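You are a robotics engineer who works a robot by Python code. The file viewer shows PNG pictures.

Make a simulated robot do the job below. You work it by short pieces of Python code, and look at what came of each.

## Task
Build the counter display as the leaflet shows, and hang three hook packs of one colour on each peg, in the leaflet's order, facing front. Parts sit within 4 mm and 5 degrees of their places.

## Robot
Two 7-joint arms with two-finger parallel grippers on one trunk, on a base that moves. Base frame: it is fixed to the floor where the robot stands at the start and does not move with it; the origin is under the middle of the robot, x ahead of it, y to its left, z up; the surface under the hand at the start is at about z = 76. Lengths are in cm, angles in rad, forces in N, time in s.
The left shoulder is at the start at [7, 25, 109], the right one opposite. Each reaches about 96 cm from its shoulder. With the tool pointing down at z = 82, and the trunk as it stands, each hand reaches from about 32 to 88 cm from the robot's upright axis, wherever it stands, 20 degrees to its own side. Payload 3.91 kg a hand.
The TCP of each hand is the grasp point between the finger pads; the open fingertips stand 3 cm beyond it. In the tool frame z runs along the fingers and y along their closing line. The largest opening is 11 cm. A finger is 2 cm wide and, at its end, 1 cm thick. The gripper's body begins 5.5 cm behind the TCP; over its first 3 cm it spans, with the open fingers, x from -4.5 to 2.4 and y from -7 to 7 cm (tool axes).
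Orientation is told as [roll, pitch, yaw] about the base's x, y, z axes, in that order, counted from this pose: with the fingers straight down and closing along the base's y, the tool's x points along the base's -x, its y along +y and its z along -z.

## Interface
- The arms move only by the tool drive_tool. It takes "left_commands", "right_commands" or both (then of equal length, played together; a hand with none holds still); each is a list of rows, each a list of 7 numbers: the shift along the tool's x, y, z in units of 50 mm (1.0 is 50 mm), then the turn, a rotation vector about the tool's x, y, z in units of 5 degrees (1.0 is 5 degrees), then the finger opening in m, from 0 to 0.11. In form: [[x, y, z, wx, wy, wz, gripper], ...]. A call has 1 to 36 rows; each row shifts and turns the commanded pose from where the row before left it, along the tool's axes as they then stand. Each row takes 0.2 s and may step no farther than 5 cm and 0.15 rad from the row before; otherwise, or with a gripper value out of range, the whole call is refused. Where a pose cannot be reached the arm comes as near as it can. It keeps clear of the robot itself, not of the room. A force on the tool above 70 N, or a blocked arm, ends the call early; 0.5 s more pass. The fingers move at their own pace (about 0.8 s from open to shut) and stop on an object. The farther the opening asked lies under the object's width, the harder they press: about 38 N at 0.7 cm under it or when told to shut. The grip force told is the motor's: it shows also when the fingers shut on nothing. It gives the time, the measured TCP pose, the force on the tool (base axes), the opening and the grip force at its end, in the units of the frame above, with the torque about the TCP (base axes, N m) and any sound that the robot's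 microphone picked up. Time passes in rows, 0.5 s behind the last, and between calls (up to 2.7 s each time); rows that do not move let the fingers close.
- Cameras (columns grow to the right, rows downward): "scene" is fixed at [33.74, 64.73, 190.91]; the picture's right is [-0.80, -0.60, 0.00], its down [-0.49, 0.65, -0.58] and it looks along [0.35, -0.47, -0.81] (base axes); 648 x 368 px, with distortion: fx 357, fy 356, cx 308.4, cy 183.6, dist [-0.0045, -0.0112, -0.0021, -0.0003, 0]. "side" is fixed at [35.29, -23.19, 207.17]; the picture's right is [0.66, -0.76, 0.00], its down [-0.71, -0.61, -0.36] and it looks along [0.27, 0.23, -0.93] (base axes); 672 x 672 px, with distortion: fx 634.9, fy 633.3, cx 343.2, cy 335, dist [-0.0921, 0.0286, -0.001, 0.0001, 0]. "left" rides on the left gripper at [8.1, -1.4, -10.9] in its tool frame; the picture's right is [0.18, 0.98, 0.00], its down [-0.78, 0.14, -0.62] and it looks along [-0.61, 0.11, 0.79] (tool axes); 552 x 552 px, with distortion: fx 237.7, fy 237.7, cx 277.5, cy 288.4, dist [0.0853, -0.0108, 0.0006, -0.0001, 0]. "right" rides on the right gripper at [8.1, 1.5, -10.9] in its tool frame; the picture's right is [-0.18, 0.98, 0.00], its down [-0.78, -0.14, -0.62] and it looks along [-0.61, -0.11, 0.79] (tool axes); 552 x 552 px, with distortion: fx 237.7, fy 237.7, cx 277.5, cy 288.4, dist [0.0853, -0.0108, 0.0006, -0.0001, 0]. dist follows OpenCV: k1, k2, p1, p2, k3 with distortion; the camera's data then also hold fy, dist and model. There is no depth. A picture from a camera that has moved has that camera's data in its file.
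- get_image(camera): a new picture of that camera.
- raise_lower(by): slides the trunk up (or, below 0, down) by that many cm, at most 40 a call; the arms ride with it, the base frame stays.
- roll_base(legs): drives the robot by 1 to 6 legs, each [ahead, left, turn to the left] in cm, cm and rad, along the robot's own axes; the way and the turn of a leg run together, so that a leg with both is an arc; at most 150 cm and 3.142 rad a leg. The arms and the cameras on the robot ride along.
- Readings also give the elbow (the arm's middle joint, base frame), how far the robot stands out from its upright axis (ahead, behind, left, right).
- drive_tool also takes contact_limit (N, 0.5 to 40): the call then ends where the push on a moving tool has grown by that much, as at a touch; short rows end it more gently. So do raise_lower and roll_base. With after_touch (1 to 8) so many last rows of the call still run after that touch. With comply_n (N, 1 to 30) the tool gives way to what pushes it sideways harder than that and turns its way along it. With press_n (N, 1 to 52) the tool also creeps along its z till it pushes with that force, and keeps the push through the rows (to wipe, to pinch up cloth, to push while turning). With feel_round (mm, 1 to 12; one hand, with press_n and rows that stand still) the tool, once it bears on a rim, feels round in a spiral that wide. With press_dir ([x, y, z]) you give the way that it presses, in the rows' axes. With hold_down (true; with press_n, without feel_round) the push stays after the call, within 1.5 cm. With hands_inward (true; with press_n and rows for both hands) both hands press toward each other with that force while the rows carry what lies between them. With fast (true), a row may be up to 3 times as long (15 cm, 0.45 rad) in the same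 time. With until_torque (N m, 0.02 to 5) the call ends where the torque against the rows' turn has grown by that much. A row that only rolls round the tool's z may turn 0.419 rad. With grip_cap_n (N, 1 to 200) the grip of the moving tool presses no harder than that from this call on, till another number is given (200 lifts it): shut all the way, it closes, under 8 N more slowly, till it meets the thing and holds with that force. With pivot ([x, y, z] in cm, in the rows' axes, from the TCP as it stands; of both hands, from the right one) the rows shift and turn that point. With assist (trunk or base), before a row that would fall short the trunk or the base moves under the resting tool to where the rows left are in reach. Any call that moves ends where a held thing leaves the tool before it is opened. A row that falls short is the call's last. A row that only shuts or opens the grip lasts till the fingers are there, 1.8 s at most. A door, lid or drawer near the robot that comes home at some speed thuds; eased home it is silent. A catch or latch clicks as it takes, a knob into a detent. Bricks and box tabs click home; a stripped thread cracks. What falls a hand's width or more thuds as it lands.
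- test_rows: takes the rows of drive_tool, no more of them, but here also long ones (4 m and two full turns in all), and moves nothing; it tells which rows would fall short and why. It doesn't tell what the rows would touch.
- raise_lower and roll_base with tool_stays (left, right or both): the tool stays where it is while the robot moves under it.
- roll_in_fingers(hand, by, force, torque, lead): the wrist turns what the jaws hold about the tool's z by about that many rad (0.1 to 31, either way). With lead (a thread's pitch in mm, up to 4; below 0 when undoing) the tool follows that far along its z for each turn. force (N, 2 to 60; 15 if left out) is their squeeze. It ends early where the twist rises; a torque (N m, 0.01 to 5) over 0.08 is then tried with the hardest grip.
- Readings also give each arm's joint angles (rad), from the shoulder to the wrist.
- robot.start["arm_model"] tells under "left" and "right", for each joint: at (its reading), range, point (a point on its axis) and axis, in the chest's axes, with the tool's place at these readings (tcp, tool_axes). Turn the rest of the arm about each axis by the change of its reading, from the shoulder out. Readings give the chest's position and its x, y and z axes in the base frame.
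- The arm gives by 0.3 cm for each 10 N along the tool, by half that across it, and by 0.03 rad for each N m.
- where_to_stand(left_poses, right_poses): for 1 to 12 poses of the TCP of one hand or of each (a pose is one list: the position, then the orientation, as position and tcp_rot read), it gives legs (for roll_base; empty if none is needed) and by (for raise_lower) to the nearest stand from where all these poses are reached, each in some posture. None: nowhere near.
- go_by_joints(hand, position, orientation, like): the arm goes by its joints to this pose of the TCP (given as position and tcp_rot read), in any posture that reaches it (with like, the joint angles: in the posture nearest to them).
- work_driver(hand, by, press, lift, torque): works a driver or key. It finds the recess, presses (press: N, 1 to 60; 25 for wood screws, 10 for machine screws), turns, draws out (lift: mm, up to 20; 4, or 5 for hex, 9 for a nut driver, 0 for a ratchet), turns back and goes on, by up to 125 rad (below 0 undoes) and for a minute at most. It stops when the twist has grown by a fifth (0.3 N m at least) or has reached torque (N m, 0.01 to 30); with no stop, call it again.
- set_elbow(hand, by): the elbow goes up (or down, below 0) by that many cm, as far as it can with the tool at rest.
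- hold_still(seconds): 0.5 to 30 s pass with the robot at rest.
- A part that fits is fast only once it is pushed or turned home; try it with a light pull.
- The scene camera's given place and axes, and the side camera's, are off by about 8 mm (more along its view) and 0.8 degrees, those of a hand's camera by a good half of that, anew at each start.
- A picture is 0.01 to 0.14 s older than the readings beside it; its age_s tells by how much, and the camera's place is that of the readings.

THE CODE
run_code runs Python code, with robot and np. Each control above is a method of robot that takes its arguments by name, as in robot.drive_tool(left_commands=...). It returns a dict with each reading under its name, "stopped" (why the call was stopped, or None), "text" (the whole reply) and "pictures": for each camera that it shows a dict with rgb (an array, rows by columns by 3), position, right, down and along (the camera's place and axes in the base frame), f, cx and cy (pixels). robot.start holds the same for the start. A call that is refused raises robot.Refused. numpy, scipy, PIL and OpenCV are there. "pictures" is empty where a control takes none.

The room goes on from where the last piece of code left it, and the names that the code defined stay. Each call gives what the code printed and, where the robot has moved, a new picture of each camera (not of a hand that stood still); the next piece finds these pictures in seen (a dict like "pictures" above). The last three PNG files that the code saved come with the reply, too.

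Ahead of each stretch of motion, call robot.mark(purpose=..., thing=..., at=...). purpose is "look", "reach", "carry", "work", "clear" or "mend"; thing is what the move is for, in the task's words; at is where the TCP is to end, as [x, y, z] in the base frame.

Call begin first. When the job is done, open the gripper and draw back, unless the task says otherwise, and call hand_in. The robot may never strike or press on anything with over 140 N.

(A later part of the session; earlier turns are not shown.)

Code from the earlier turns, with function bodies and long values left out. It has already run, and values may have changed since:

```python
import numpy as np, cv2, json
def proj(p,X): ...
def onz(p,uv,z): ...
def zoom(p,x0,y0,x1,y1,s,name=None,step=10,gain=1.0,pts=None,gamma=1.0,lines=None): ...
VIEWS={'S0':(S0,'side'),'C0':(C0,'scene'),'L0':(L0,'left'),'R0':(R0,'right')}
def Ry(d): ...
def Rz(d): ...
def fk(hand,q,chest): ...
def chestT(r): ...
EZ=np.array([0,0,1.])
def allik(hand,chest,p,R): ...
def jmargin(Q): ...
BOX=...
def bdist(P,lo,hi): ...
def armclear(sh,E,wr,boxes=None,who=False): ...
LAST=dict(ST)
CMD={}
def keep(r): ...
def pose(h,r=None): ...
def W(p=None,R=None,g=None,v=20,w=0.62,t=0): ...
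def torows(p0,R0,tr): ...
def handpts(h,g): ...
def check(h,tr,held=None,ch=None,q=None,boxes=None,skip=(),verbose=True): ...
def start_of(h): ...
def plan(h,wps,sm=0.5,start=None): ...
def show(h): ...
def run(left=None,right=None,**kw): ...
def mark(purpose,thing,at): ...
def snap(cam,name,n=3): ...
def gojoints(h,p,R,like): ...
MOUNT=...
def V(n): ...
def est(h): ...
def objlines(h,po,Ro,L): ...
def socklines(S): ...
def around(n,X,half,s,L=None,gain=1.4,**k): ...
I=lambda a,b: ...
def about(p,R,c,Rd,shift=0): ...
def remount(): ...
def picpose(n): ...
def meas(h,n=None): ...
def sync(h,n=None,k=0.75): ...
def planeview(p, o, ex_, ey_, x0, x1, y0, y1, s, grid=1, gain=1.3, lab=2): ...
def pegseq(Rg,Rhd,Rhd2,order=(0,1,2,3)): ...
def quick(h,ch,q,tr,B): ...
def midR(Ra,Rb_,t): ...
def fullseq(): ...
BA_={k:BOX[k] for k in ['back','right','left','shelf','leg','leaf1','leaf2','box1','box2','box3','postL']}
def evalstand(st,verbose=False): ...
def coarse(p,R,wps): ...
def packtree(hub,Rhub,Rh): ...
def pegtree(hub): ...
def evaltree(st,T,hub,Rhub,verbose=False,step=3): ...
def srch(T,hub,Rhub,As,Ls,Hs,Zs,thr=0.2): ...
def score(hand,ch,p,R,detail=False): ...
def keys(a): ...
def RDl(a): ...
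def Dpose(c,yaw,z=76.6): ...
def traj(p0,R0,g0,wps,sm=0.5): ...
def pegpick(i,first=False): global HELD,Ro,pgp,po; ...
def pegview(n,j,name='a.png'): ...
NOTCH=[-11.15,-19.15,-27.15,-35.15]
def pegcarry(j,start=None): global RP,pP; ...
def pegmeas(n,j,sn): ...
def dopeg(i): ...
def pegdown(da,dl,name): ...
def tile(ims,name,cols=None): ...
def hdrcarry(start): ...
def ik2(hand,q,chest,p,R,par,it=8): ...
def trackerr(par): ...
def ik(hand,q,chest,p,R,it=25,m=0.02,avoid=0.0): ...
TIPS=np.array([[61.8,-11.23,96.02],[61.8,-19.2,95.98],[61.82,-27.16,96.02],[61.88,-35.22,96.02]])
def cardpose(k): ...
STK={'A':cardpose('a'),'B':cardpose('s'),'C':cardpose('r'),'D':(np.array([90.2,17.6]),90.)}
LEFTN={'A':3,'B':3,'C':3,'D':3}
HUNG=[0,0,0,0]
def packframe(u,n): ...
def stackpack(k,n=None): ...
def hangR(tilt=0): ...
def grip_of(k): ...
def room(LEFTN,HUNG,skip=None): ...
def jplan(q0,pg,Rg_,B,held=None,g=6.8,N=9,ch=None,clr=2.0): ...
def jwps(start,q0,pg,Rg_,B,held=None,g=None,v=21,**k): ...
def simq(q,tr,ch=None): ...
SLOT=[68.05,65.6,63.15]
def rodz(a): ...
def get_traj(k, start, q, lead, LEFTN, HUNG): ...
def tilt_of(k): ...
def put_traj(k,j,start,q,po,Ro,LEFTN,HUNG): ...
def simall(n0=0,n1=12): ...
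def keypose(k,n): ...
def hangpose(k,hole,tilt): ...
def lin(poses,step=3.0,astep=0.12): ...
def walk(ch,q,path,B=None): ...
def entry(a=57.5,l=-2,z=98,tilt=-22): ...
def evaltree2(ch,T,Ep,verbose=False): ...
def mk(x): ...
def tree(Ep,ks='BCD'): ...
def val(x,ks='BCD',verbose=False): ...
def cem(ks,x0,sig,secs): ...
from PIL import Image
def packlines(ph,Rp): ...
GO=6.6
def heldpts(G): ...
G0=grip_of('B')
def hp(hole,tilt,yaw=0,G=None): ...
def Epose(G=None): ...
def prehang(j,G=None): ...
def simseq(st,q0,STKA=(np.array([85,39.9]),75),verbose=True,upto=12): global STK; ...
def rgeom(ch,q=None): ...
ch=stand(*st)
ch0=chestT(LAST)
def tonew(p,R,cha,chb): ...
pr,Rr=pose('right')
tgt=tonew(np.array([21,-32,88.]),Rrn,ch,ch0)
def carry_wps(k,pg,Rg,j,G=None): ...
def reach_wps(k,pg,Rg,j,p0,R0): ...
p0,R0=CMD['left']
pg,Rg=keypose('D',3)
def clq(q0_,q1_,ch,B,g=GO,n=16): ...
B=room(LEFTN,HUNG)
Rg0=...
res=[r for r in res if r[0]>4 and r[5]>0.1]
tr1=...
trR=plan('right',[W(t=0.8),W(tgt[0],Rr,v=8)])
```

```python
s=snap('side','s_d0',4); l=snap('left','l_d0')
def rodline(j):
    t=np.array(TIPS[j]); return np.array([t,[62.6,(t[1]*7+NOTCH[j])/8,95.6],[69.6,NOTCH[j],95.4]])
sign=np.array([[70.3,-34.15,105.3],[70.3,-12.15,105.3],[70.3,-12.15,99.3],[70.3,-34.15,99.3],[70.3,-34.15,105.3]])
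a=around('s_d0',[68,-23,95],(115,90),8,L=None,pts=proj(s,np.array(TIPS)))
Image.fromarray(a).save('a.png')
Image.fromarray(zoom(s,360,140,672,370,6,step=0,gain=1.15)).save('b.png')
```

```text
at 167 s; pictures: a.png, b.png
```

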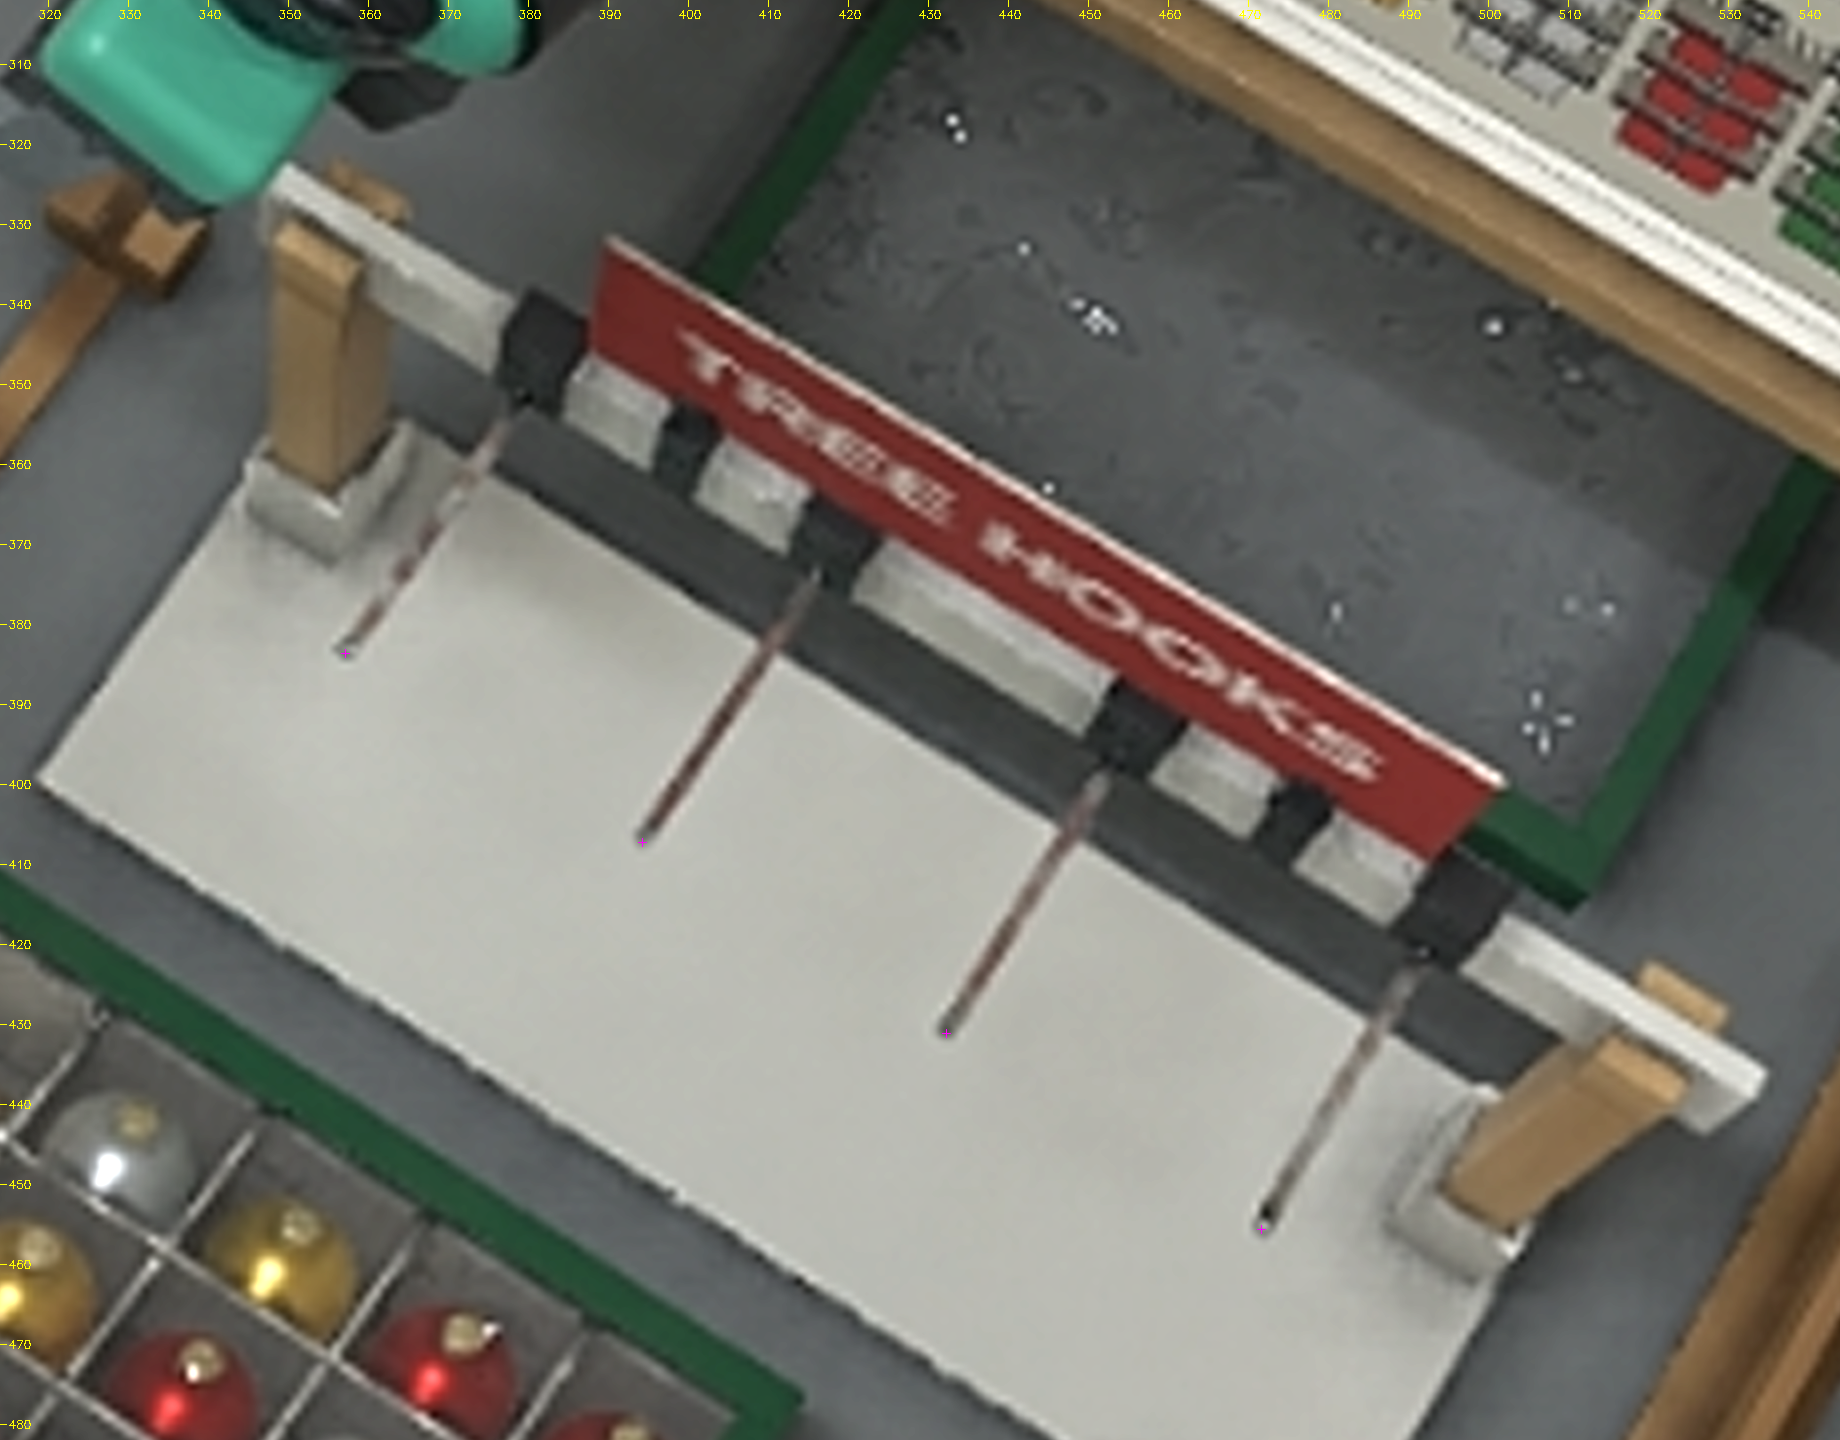

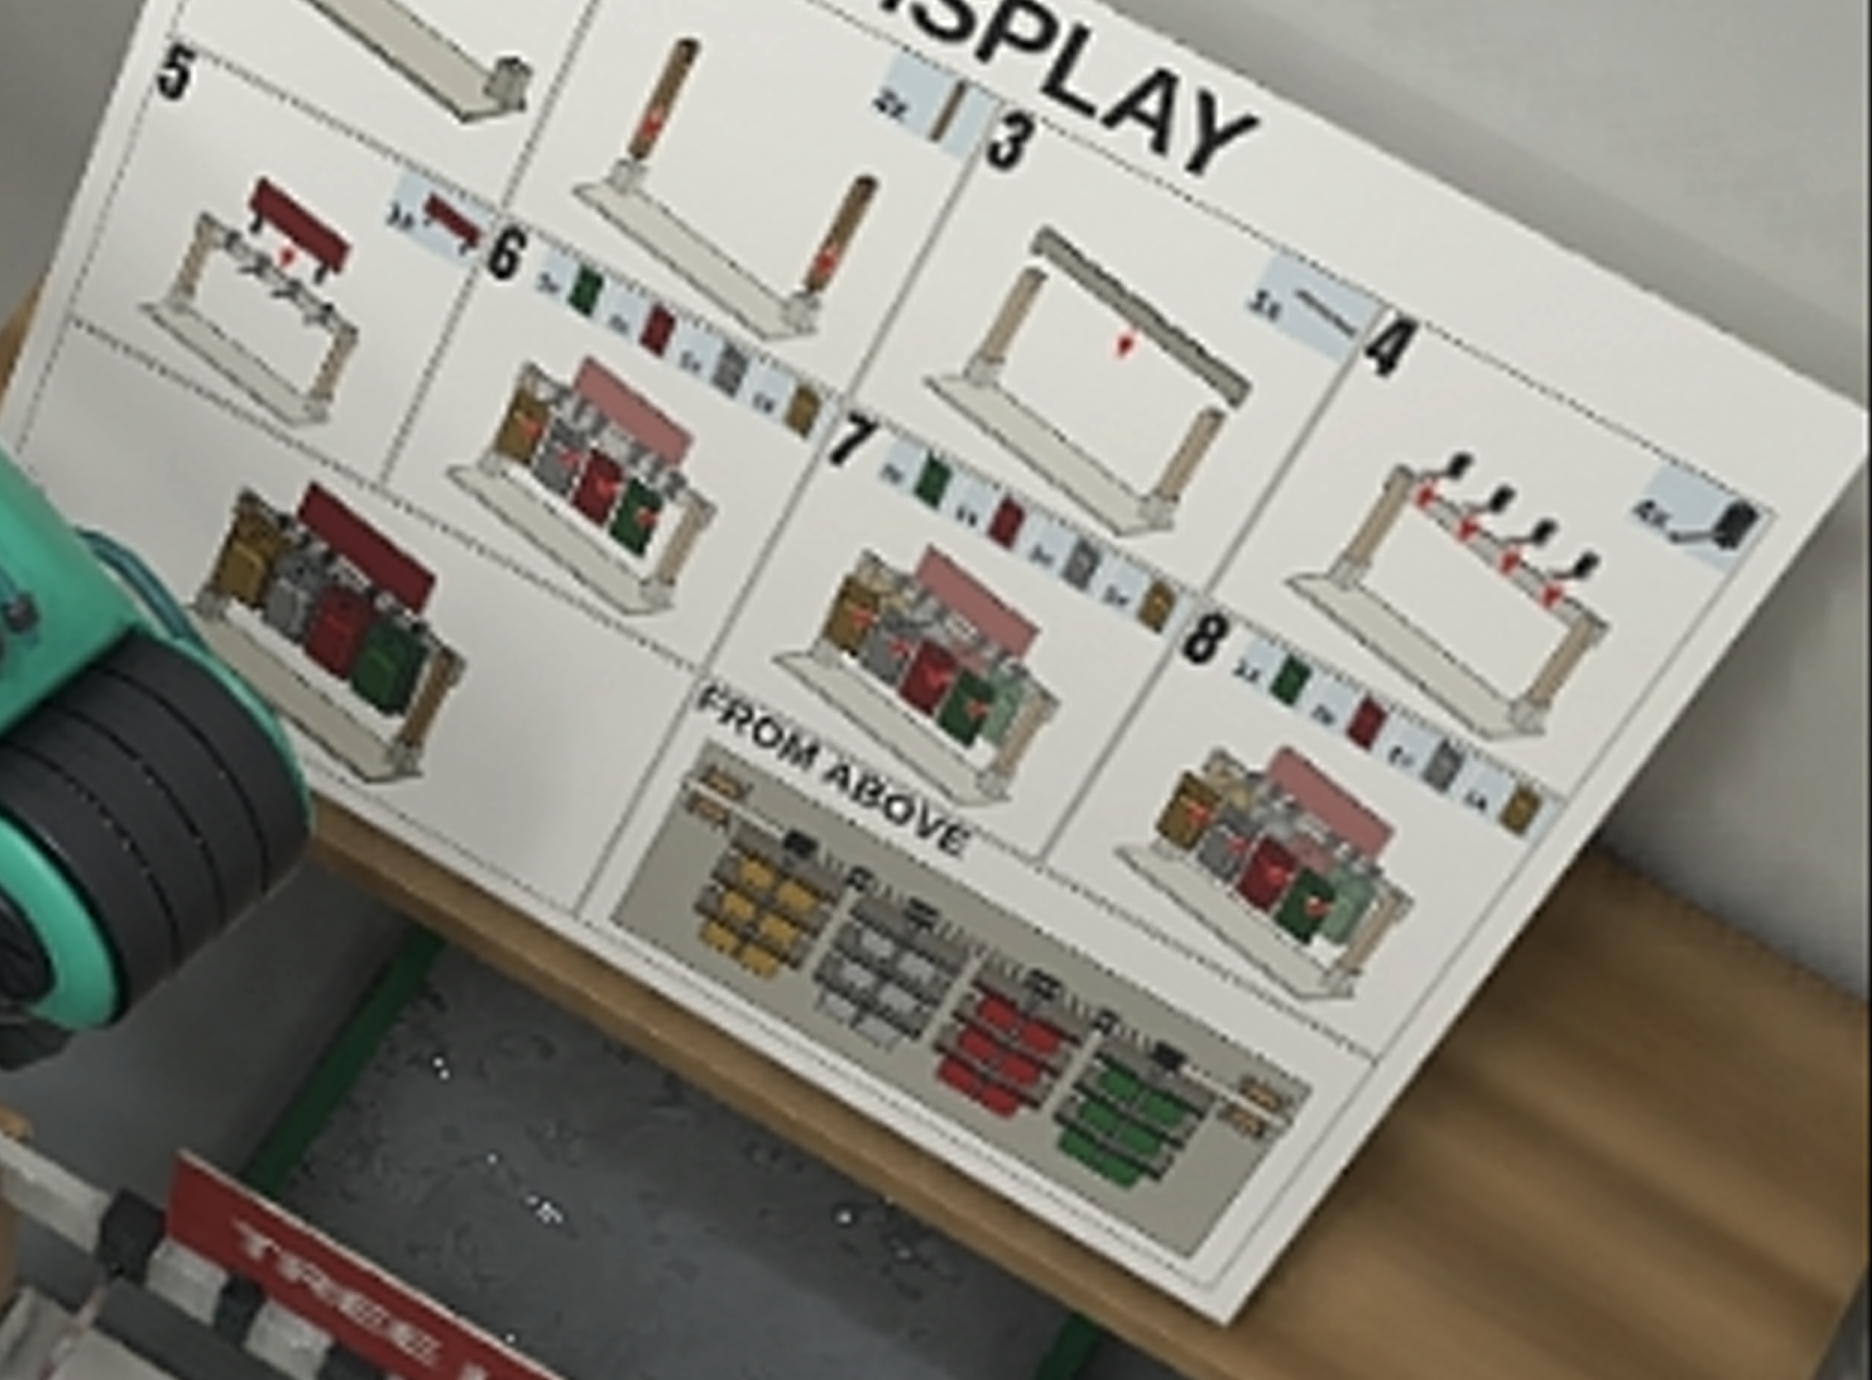

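```python
c,Rch=chestT(LAST); hd=np.degrees(np.arctan2(Rch[1,0],Rch[0,0])); d=Rz((hd-31)/2).T@(np.array([16,1,c[2]])-c)
leg=[float(d[0]),float(d[1]),float(np.radians(-31-hd))]; print(leg)
pg,Rg=keypose('D',3)
mark('reach','green hook pack',pg)
r=keep(robot.roll_base(legs=[leg])); CMD.clear(); print(r['stopped'],r['t']); show('left'); show('right'); print(chestT(LAST))
l=snap('left','l_d1'); sync('left','l_d1')
ch=chestT(LAST); B=room(LEFTN,HUNG)
mid=np.array([88,24,93.]); Q,E,sh=allik('left',ch,mid,Rg); i=np.linalg.norm(Q-[0.38,1.25,-0.88,1.3,1.99,-0.86,-1.41],axis=1).argmin(); qmid=Q[i]; print(qmid,clq(np.array(LAST['left_joint angles']),qmid,ch,B))
```

```text
[-4.050371160213285, 4.7843281002520515, 0.33299636704876395]
None 169.3
left p [ 64.24  21.02 110.36] z [-0.13  0.4  -0.91] x [-0.3   0.86  0.42] gap 6.61 gf 0.1 F [-0.79 -0.71 -0.5 ] Tq [-0.06  0.05  0.01] 
   q [ 1.39  1.42 -1.82  2.31  1.35 -1.7   0.24] elbow [ 61.88  48.58 139.28] chest z 141.04 
right p [ 20.98 -32.02  88.08] z [ 0.13  0.01 -0.99] x [-0.99  0.07 -0.13] gap 11.01 gf 0.0 F [ 0.5  -0.06 -0.3 ] Tq [-0.01 -0.01 -0.01] 
   q [-0.66  0.51 -0.24  2.26  0.26 -1.35  0.02] elbow [-18.12 -30.59 112.35] chest z 141.04 
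(array([ 15.98,   0.97, 141.04]), array([[ 0.86,  0.52,  0.  ],
       [-0.52,  0.86,  0.  ],
       [-0.  , -0.  ,  1.  ]]))
[ 0.39  1.25 -0.89  1.3   1.99 -0.86 -1.41] (np.float64(6.529650653453388), np.float64(32.889065829562284))
at 169 s; pictures: scene, right, left, side
```

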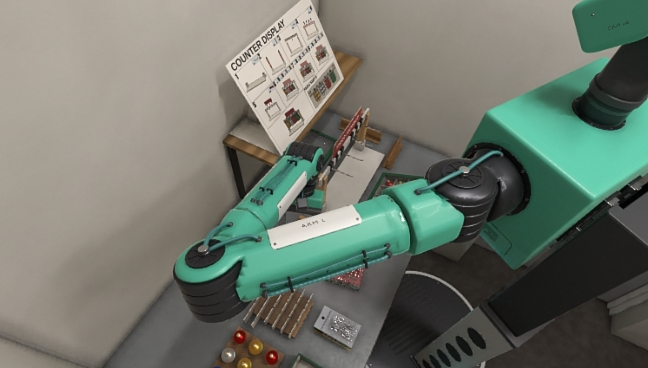

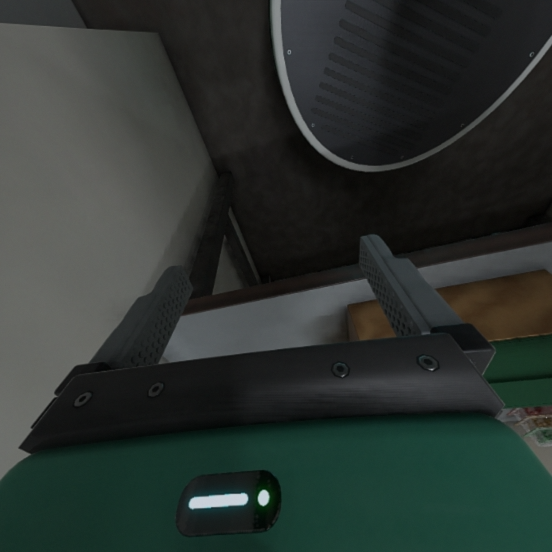

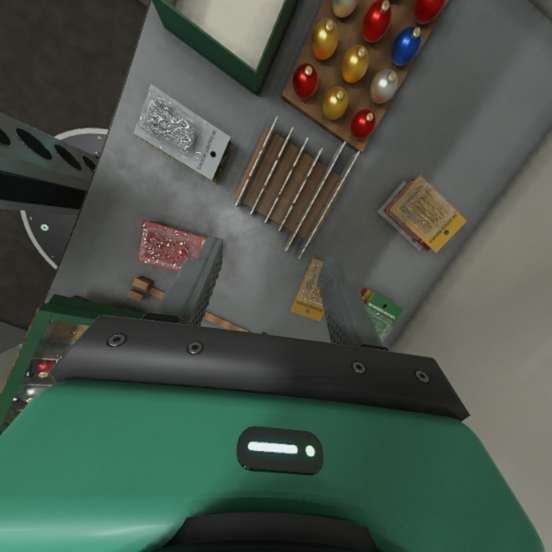

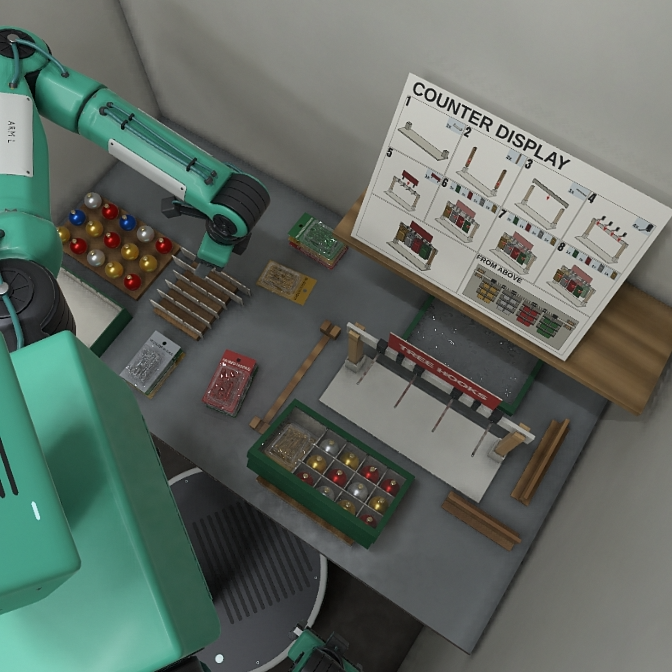

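```python
BOX['rhand']=([8,-40,84],[26,-24,112]); BA_['rhand']=BOX['rhand']
mark('reach','green hook pack',pg)
r=gojoints('left',mid,Rg,qmid)
l=snap('left','l_d2'); sync('left','l_d2')
ph_,Rp_=stackpack('D')
Image.fromarray(around('l_d2',ph_-4.8*Rp_[:,0],110,5,L=packlines(ph_,Rp_))).save('a.png')
```

```text
left p [88.03 23.87 92.99] z [-0.01 -0.5  -0.86] x [-0.    0.86 -0.5 ] gap 6.61 gf 0.1 F [-0.79  0.91  0.  ] Tq [-0.05 -0.01 -0.02] 
   q [ 0.36  1.25 -0.85  1.31  1.99 -0.86 -1.41] elbow [ 59.61  47.8  128.6 ] chest z 141.03 | off cmd [ 0.03 -0.13 -0.01] [-0.31  0.35 -0.2 ] deg
t 172.3 None t: 172.3
at 172 s; pictures: scene, left, side, a.png
```

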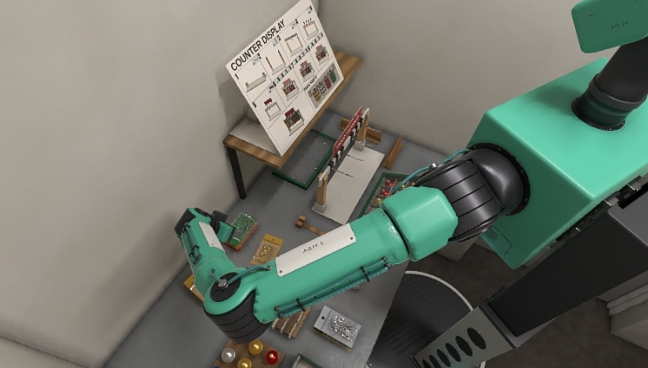

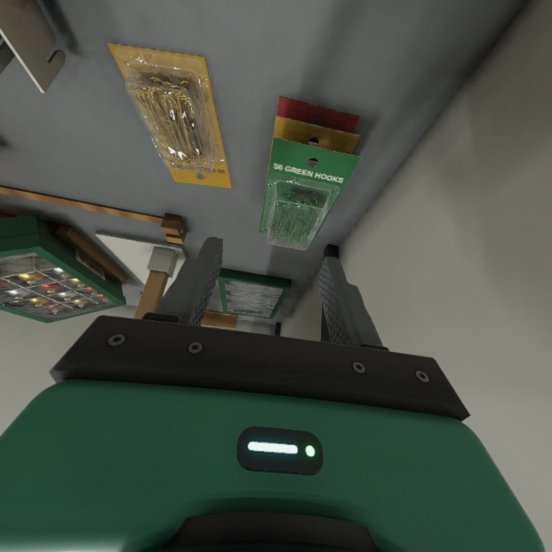

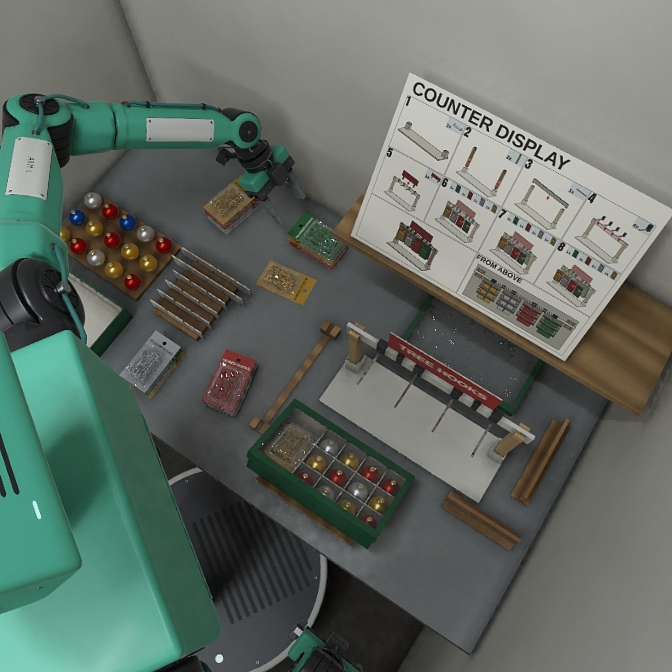

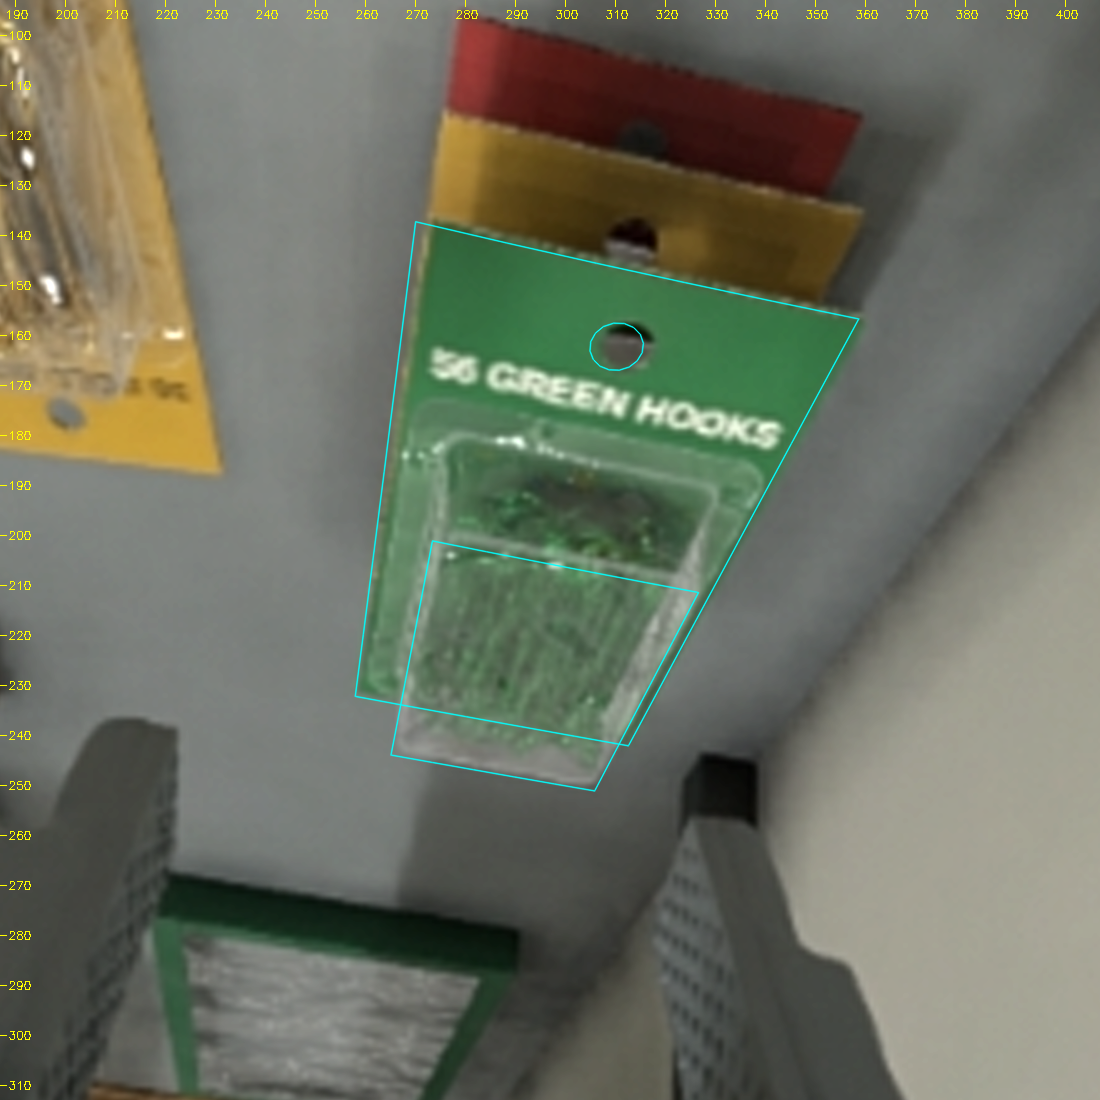

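```python
v=V('l_d2'); P=[onz(v,uv,80.83) for uv in ([273.4,138.3],[359.3,157.3],[312.4,162.2])]; print(P,np.linalg.norm(P[0]-P[1]))
STK['D']=(np.array([90.32,17.6]),90.0)
pg,Rg=keypose('D',3); print(pg)
tr=plan('left',[W(pg-3.5*Rg[:,2],Rg,v=14),W(pg,Rg,v=6)])
check('left',tr,boxes=room(LEFTN,HUNG,'D'))
tr=tr+[(pg,Rg,0.0)]
mark('reach','green hook pack',pg)
r=run(left=tr,grip_cap_n=12)
l=snap('left','l_g0')
```

```text
[array([86.96, 23.68, 80.83]), array([93.77, 23.66, 80.83]), array([90.37, 22.45, 80.83])] 6.812770822832107
[90.32 19.53 84.15]
left rows 8 ikerr 0.01 jm 0.88 q [ 0.46  0.98 -0.89  0.99  1.89 -0.88 -1.5 ] elbow [ 61.  41. 121.] | near: ['fing/stackD 0.3@7']
left p [90.26 19.65 84.08] z [-0.   -0.5  -0.87] x [ 0.    0.87 -0.5 ] gap 4.97 gf 10.5 F [-0.07  0.21 -0.3 ] Tq [-0.03  0.01  0.02] 
   q [ 0.44  0.99 -0.87  1.02  1.88 -0.88 -1.49] elbow [ 61.3   40.85 120.18] chest z 141.02 | off cmd [-0.06  0.12 -0.07] [ 0.09  0.05 -0.14] deg
t 175.6 stopped: None ["left joints allow a turn about the tool's z of: [1.396, -4.887]"]
at 176 s; pictures: scene, left, side
```

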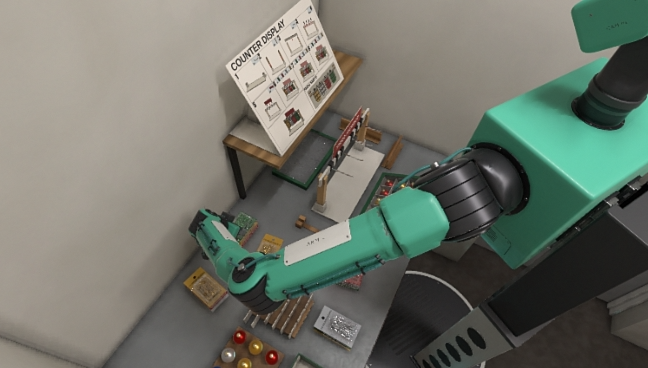

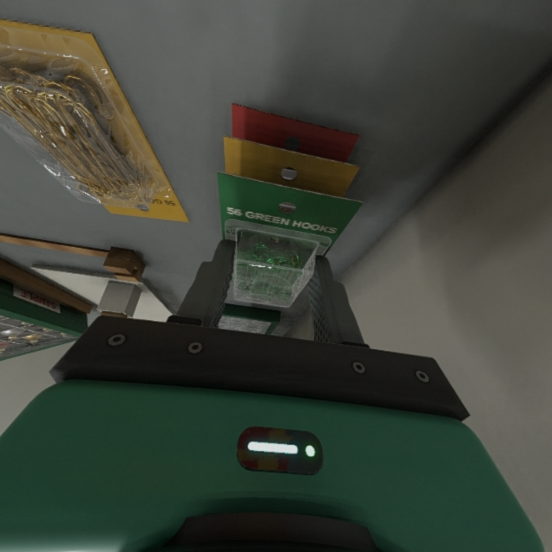

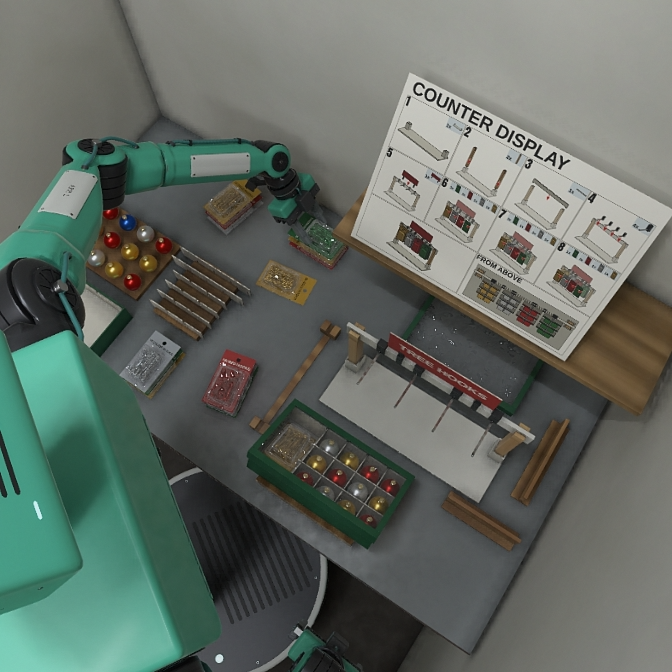

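```python
def toolview(n):
    p=dict(VIEWS[n][0]); m=MOUNT['left']
    for k in ('position','right','down','along'): p[k]=m[k]
    return p
print({k:v for k,v in MOUNT['left'].items() if k!='rgb'})
v=V('l_g0'); pp,RR=picpose('l_g0'); print(pp,pose('left')[0])
Image.fromarray(zoom(v,205,95,375,320,7,gain=1.6,lines=[proj(v,l) for l in packlines(pp+RR@G0[0],RR@G0[1])])).save('a.png')
```

```text
{'position': array([  8.05,  -1.51, -10.85]), 'right': array([ 0.18,  0.98, -0.  ]), 'down': array([-0.78,  0.14, -0.62]), 'along': array([-0.61,  0.11,  0.79]), 'f': 237.7, 'cx': 277.5, 'cy': 288.4, 'fy': 237.7, 'dist': array([ 0.09, -0.01,  0.  , -0.  ,  0.  ]), 'model': 'radial', 'age_s': 0.109}
[90.28 19.64 84.14] [90.26 19.65 84.08]
at 176 s; pictures: a.png
```

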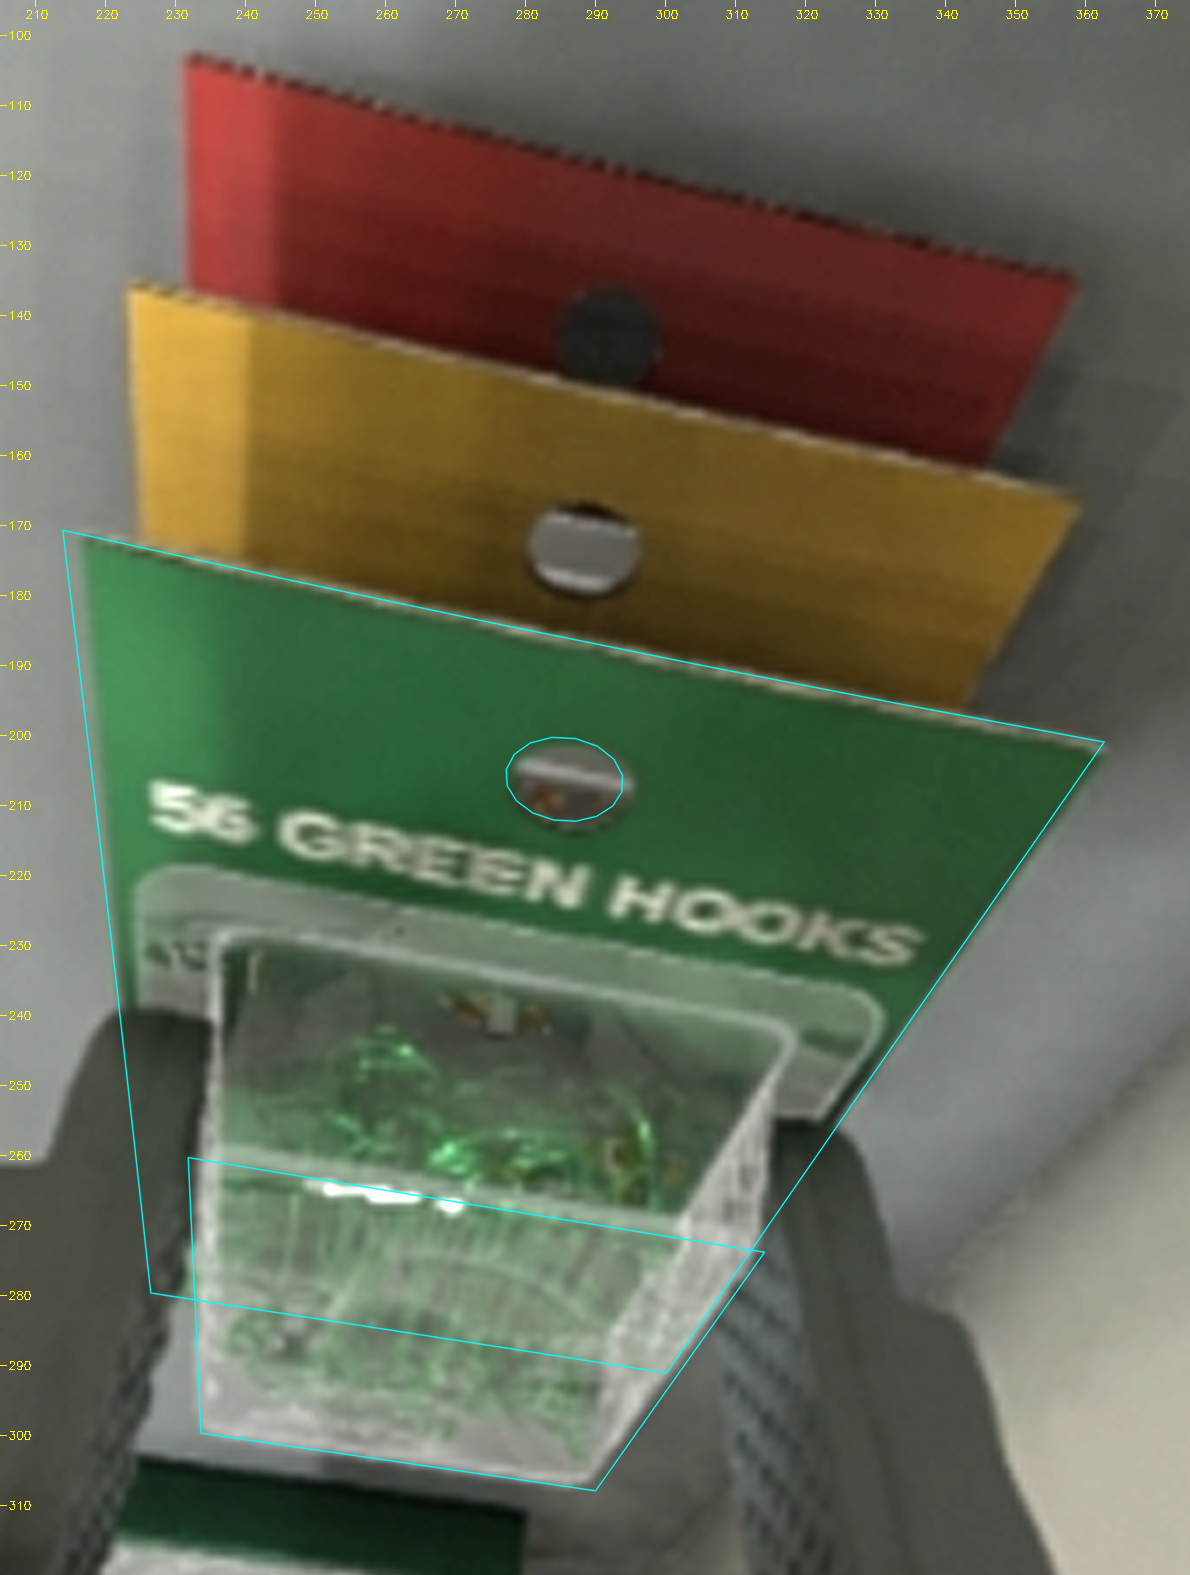

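```python
from scipy.ndimage import map_coordinates, gaussian_filter1d
def sample(p,X):
    uv=proj(p,X); im=p['rgb'].astype(float)
    return np.stack([map_coordinates(im[...,c],[uv[...,1],uv[...,0]],order=1,mode='nearest') for c in range(3)],-1)
def edgepos(p,o,d,along,half=0.35,n=71,sig=3):
    s=np.linspace(-half,half,n); X=o+s[:,None,None]*d+np.linspace(-1,1,13)[None,:,None]*along
    c=sample(p,X).mean(1); g=np.linalg.norm(gaussian_filter1d(c,sig,axis=0,order=1),axis=1); i=g[2:-2].argmax()+2
    k=np.abs(np.arange(n)-i)<=6; w=np.maximum(g-0.5*g[i],0)*k
    return float((s*w).sum()/w.sum()),float(g[i])
for nme in ('l_d2','l_g0'):
    v=V(nme)
    for n in (1,2,3):
        ph_,Rp_=stackpack('D',n); o=ph_+0.75*Rp_[:,0]
        e1=edgepos(v,o+3.45*Rp_[:,1],Rp_[:,1],0.3*Rp_[:,0]); e2=edgepos(v,o-3.45*Rp_[:,1],-Rp_[:,1],0.3*Rp_[:,0]); e3=edgepos(v,ph_+1.3*Rp_[:,0]+1.8*Rp_[:,1],Rp_[:,0],0.8*Rp_[:,1])
        print(nme,n,'z',ph_[2],'camz',v['position'][2].round(2),'width %.3f'%(6.9+e1[0]+e2[0]),'centre %.2f'%((e1[0]-e2[0])/2),'top %.2f'%e3[0],np.round([e1[1],e2[1]],1))
```

```text
l_d2 1 z 76.2 camz 98.12 width 6.922 centre -0.02 top 0.06 [3.  1.8]
l_d2 2 z 78.515 camz 98.12 width 6.978 centre -0.01 top 0.10 [3.9 1.6]
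l_d2 3 z 80.83 camz 98.12 width 6.886 centre -0.07 top 0.14 [5.1 1.9]
l_g0 1 z 76.2 camz 89.49 width 6.940 centre 0.07 top 0.06 [4.6 1.9]
l_g0 2 z 78.515 camz 89.49 width 6.961 centre 0.08 top 0.11 [5.2 3.3]
l_g0 3 z 80.83 camz 89.49 width 6.944 centre -0.03 top 0.17 [3.9 4.7]
at 176 s; pictures: none, as the robot has not moved
```

```python
def findhole(tv,G,rng=0.5):
    o,Ro=G; th=np.linspace(0,2*np.pi,36,endpoint=False); D=np.cos(th)[:,None]*Ro[:,0]+np.sin(th)[:,None]*Ro[:,1]
    def sc(x,y,r):
        c=o+x*Ro[:,0]+y*Ro[:,1]; a=sample(tv,c+(r-0.07)*D); b=sample(tv,c+(r+0.07)*D); b2=sample(tv,c+(r+0.16)*D)
        return np.sqrt(np.linalg.norm(a-b,axis=1)+1).mean()-0.7*np.sqrt(np.linalg.norm(b-b2,axis=1)+1).mean()
    g=np.arange(-rng,rng+.01,0.05); b=max((sc(x,y,0.45),x,y) for x in g for y in g)
    g=np.arange(-.06,.061,0.015); b=max((sc(b[1]+x,b[2]+y,r),b[1]+x,b[2]+y,r) for x in g for y in g for r in (0.42,0.45,0.48))
    return b
def inhand(nme,G,fit=True):
    tv=toolview(nme); s,x,y,r=findhole(tv,G); o=G[0]+x*G[1][:,0]+y*G[1][:,1]; Ro=G[1]
    e=[edgepos(tv,o+0.1*Ro[:,0]+sg*3.47*Ro[:,1],sg*Ro[:,1],0.7*Ro[:,0])[0] for sg in (1,-1)]
    t=[edgepos(tv,o+1.35*Ro[:,0]+sg*2.2*Ro[:,1],Ro[:,0],0.7*Ro[:,1])[0] for sg in (1,-1)]
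    print('hole shift u %.2f lat %.2f r %.2f score %.1f | width %.2f centre %.2f top %.2f yaw %.1f'%(x,y,r,s,6.94+sum(e),(e[0]-e[1])/2,1.35+np.mean(t),np.degrees((t[1]-t[0])/4.4)),'hole in tool',o)
    return (o,Ro)
def graspG(nme,k):
    p,R=meas('left',nme); zc=76.2+2.315*(LEFTN[k]-1)
    n=R.T@EZ; u=np.cross([0,-1.,0],n)*np.sign(np.cross([0,-1.,0],n)@G0[1][:,0]); u/=np.linalg.norm(u); Ro=packframe(u,n)
    o=G0[0]+n*(zc-(p+R@G0[0])[2]); print('plane offset %.2f'%((o-G0[0])@n))
    return inhand(nme,(o,Ro))
def showhand(nme,G,extra=None,box=(205,120,375,290),s=6):
    tv=toolview(nme); return zoom(tv,*box,s,gain=1.6,lines=[proj(tv,l) for l in packlines(*G)[:2]+(extra or [])])
G=graspG('l_g0','D'); print(G0[0])
sync('left','l_g0')
def docarry(k,j,G,nme):
    p,R=CMD['left']; tr=plan('left',carry_wps(k,p,R,j,G))
    check('left',[(a,b,5.0) for a,b,c in tr],heldpts(G),boxes=room(LEFTN,HUNG,k),skip=('stack'+k,'table'))
    return tr
tr=docarry('D',3,G,'l_h0')
print(robot.test_rows(left_commands=torows(*start_of('left'),tr))['text'][:300])
mark('carry','green hook pack',hp([SLOT[0],NOTCH[3],95.4],6,0,G)[0])
r=run(left=tr); LEFTN['D']-=1
l=snap('left','l_h0')
```

```text
plane offset 0.03
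hole shift u -0.35 lat 0.26 r 0.48 score 3.8 | width 6.99 centre -0.01 top 1.30 yaw -1.2 hole in tool [ 3.83 -0.27  1.58]
[4.15 0.   1.44]
left rows 30 ikerr 0.01 jm 0.11 q [ 0.63 -0.14 -1.36  1.26 -0.27 -1.76 -1.37] elbow [ 51.   0. 109.] | near: ['held/peg3 1.5@29', 'held/peg0 2.1@22', 'held/box5 2.4@26', 'held/peg1 2.5@24', 'held/peg2 2.6@25', 'fing/peg0 2.6@22']
every row is in reach
left p [ 56.69 -35.5   94.59] z [ 0.77  0.   -0.64] x [ 0.64 -0.    0.77] gap 4.95 gf 10.5 F [-0.02  0.61 -0.1 ] Tq [ 0.    0.01 -0.01] 
   q [ 0.66 -0.13 -1.41  1.27 -0.22 -1.78 -1.34] elbow [ 51.95   0.02 109.97] chest z 141.03 | off cmd [ 0.18 -0.01 -0.05] [ 0.25 -0.05 -0.1 ] deg
t 182.8 stopped: None ["left joints allow a turn about the tool's z of: [2.443, -1.047]"]
at 183 s; pictures: scene, left, side
```

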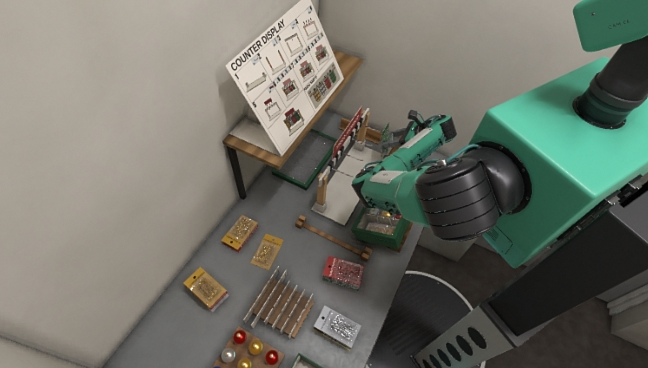

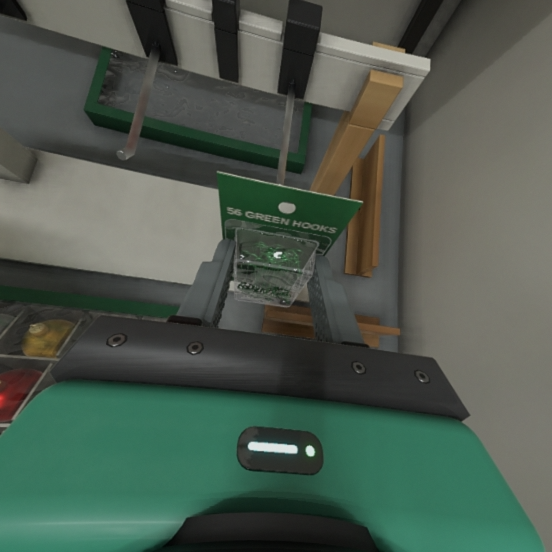

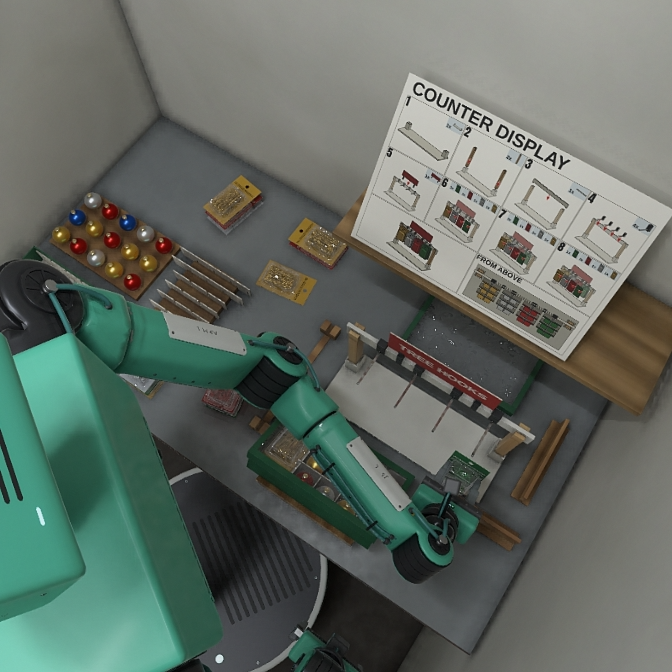

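```python
Gp=(G0[0]+0.03*G[1][:,2],G[1])
def findhole(tv,G,rng=0.25):
    o,Ro=G; th=np.linspace(0,2*np.pi,36,endpoint=False); D=np.cos(th)[:,None]*Ro[:,0]+np.sin(th)[:,None]*Ro[:,1]
    def sc(x,y,r):
        c=o+x*Ro[:,0]+y*Ro[:,1]; a=sample(tv,c+(r-0.06)*D); b=sample(tv,c+(r+0.06)*D)
        return np.sqrt(np.linalg.norm(a-b,axis=1)+1).mean()
    g=np.arange(-rng,rng+.01,0.04); b=max((sc(x,y,0.45),x,y) for x in g for y in g)
    g=np.arange(-.05,.051,0.0125); b=max((sc(b[1]+x,b[2]+y,r),b[1]+x,b[2]+y,r) for x in g for y in g for r in (0.42,0.435,0.45,0.465,0.48))
    return b
G1=inhand('l_h0',Gp); G2=inhand('l_g0',Gp)
v=V('l_h0'); pp,RR=picpose('l_h0'); print('hole T',pp+RR@G1[0])
tv=toolview('l_h0')
rl=[(rodline(j)-pp)@RR for j in (2,3)]
Image.fromarray(zoom(tv,100,60,380,300,6,gain=1.5,lines=[proj(tv,l) for l in packlines(*G1)[:2]+rl])).save('a.png')
```

```text
hole shift u -0.30 lat 0.28 r 0.43 score 11.0 | width 6.98 centre -0.02 top 1.30 yaw -2.7 hole in tool [ 3.87 -0.28  1.56]
hole shift u -0.30 lat 0.26 r 0.42 score 5.1 | width 6.99 centre -0.01 top 1.25 yaw -1.2 hole in tool [ 3.87 -0.26  1.56]
hole T [ 60.09 -35.37  96.38]
at 183 s; pictures: a.png
```

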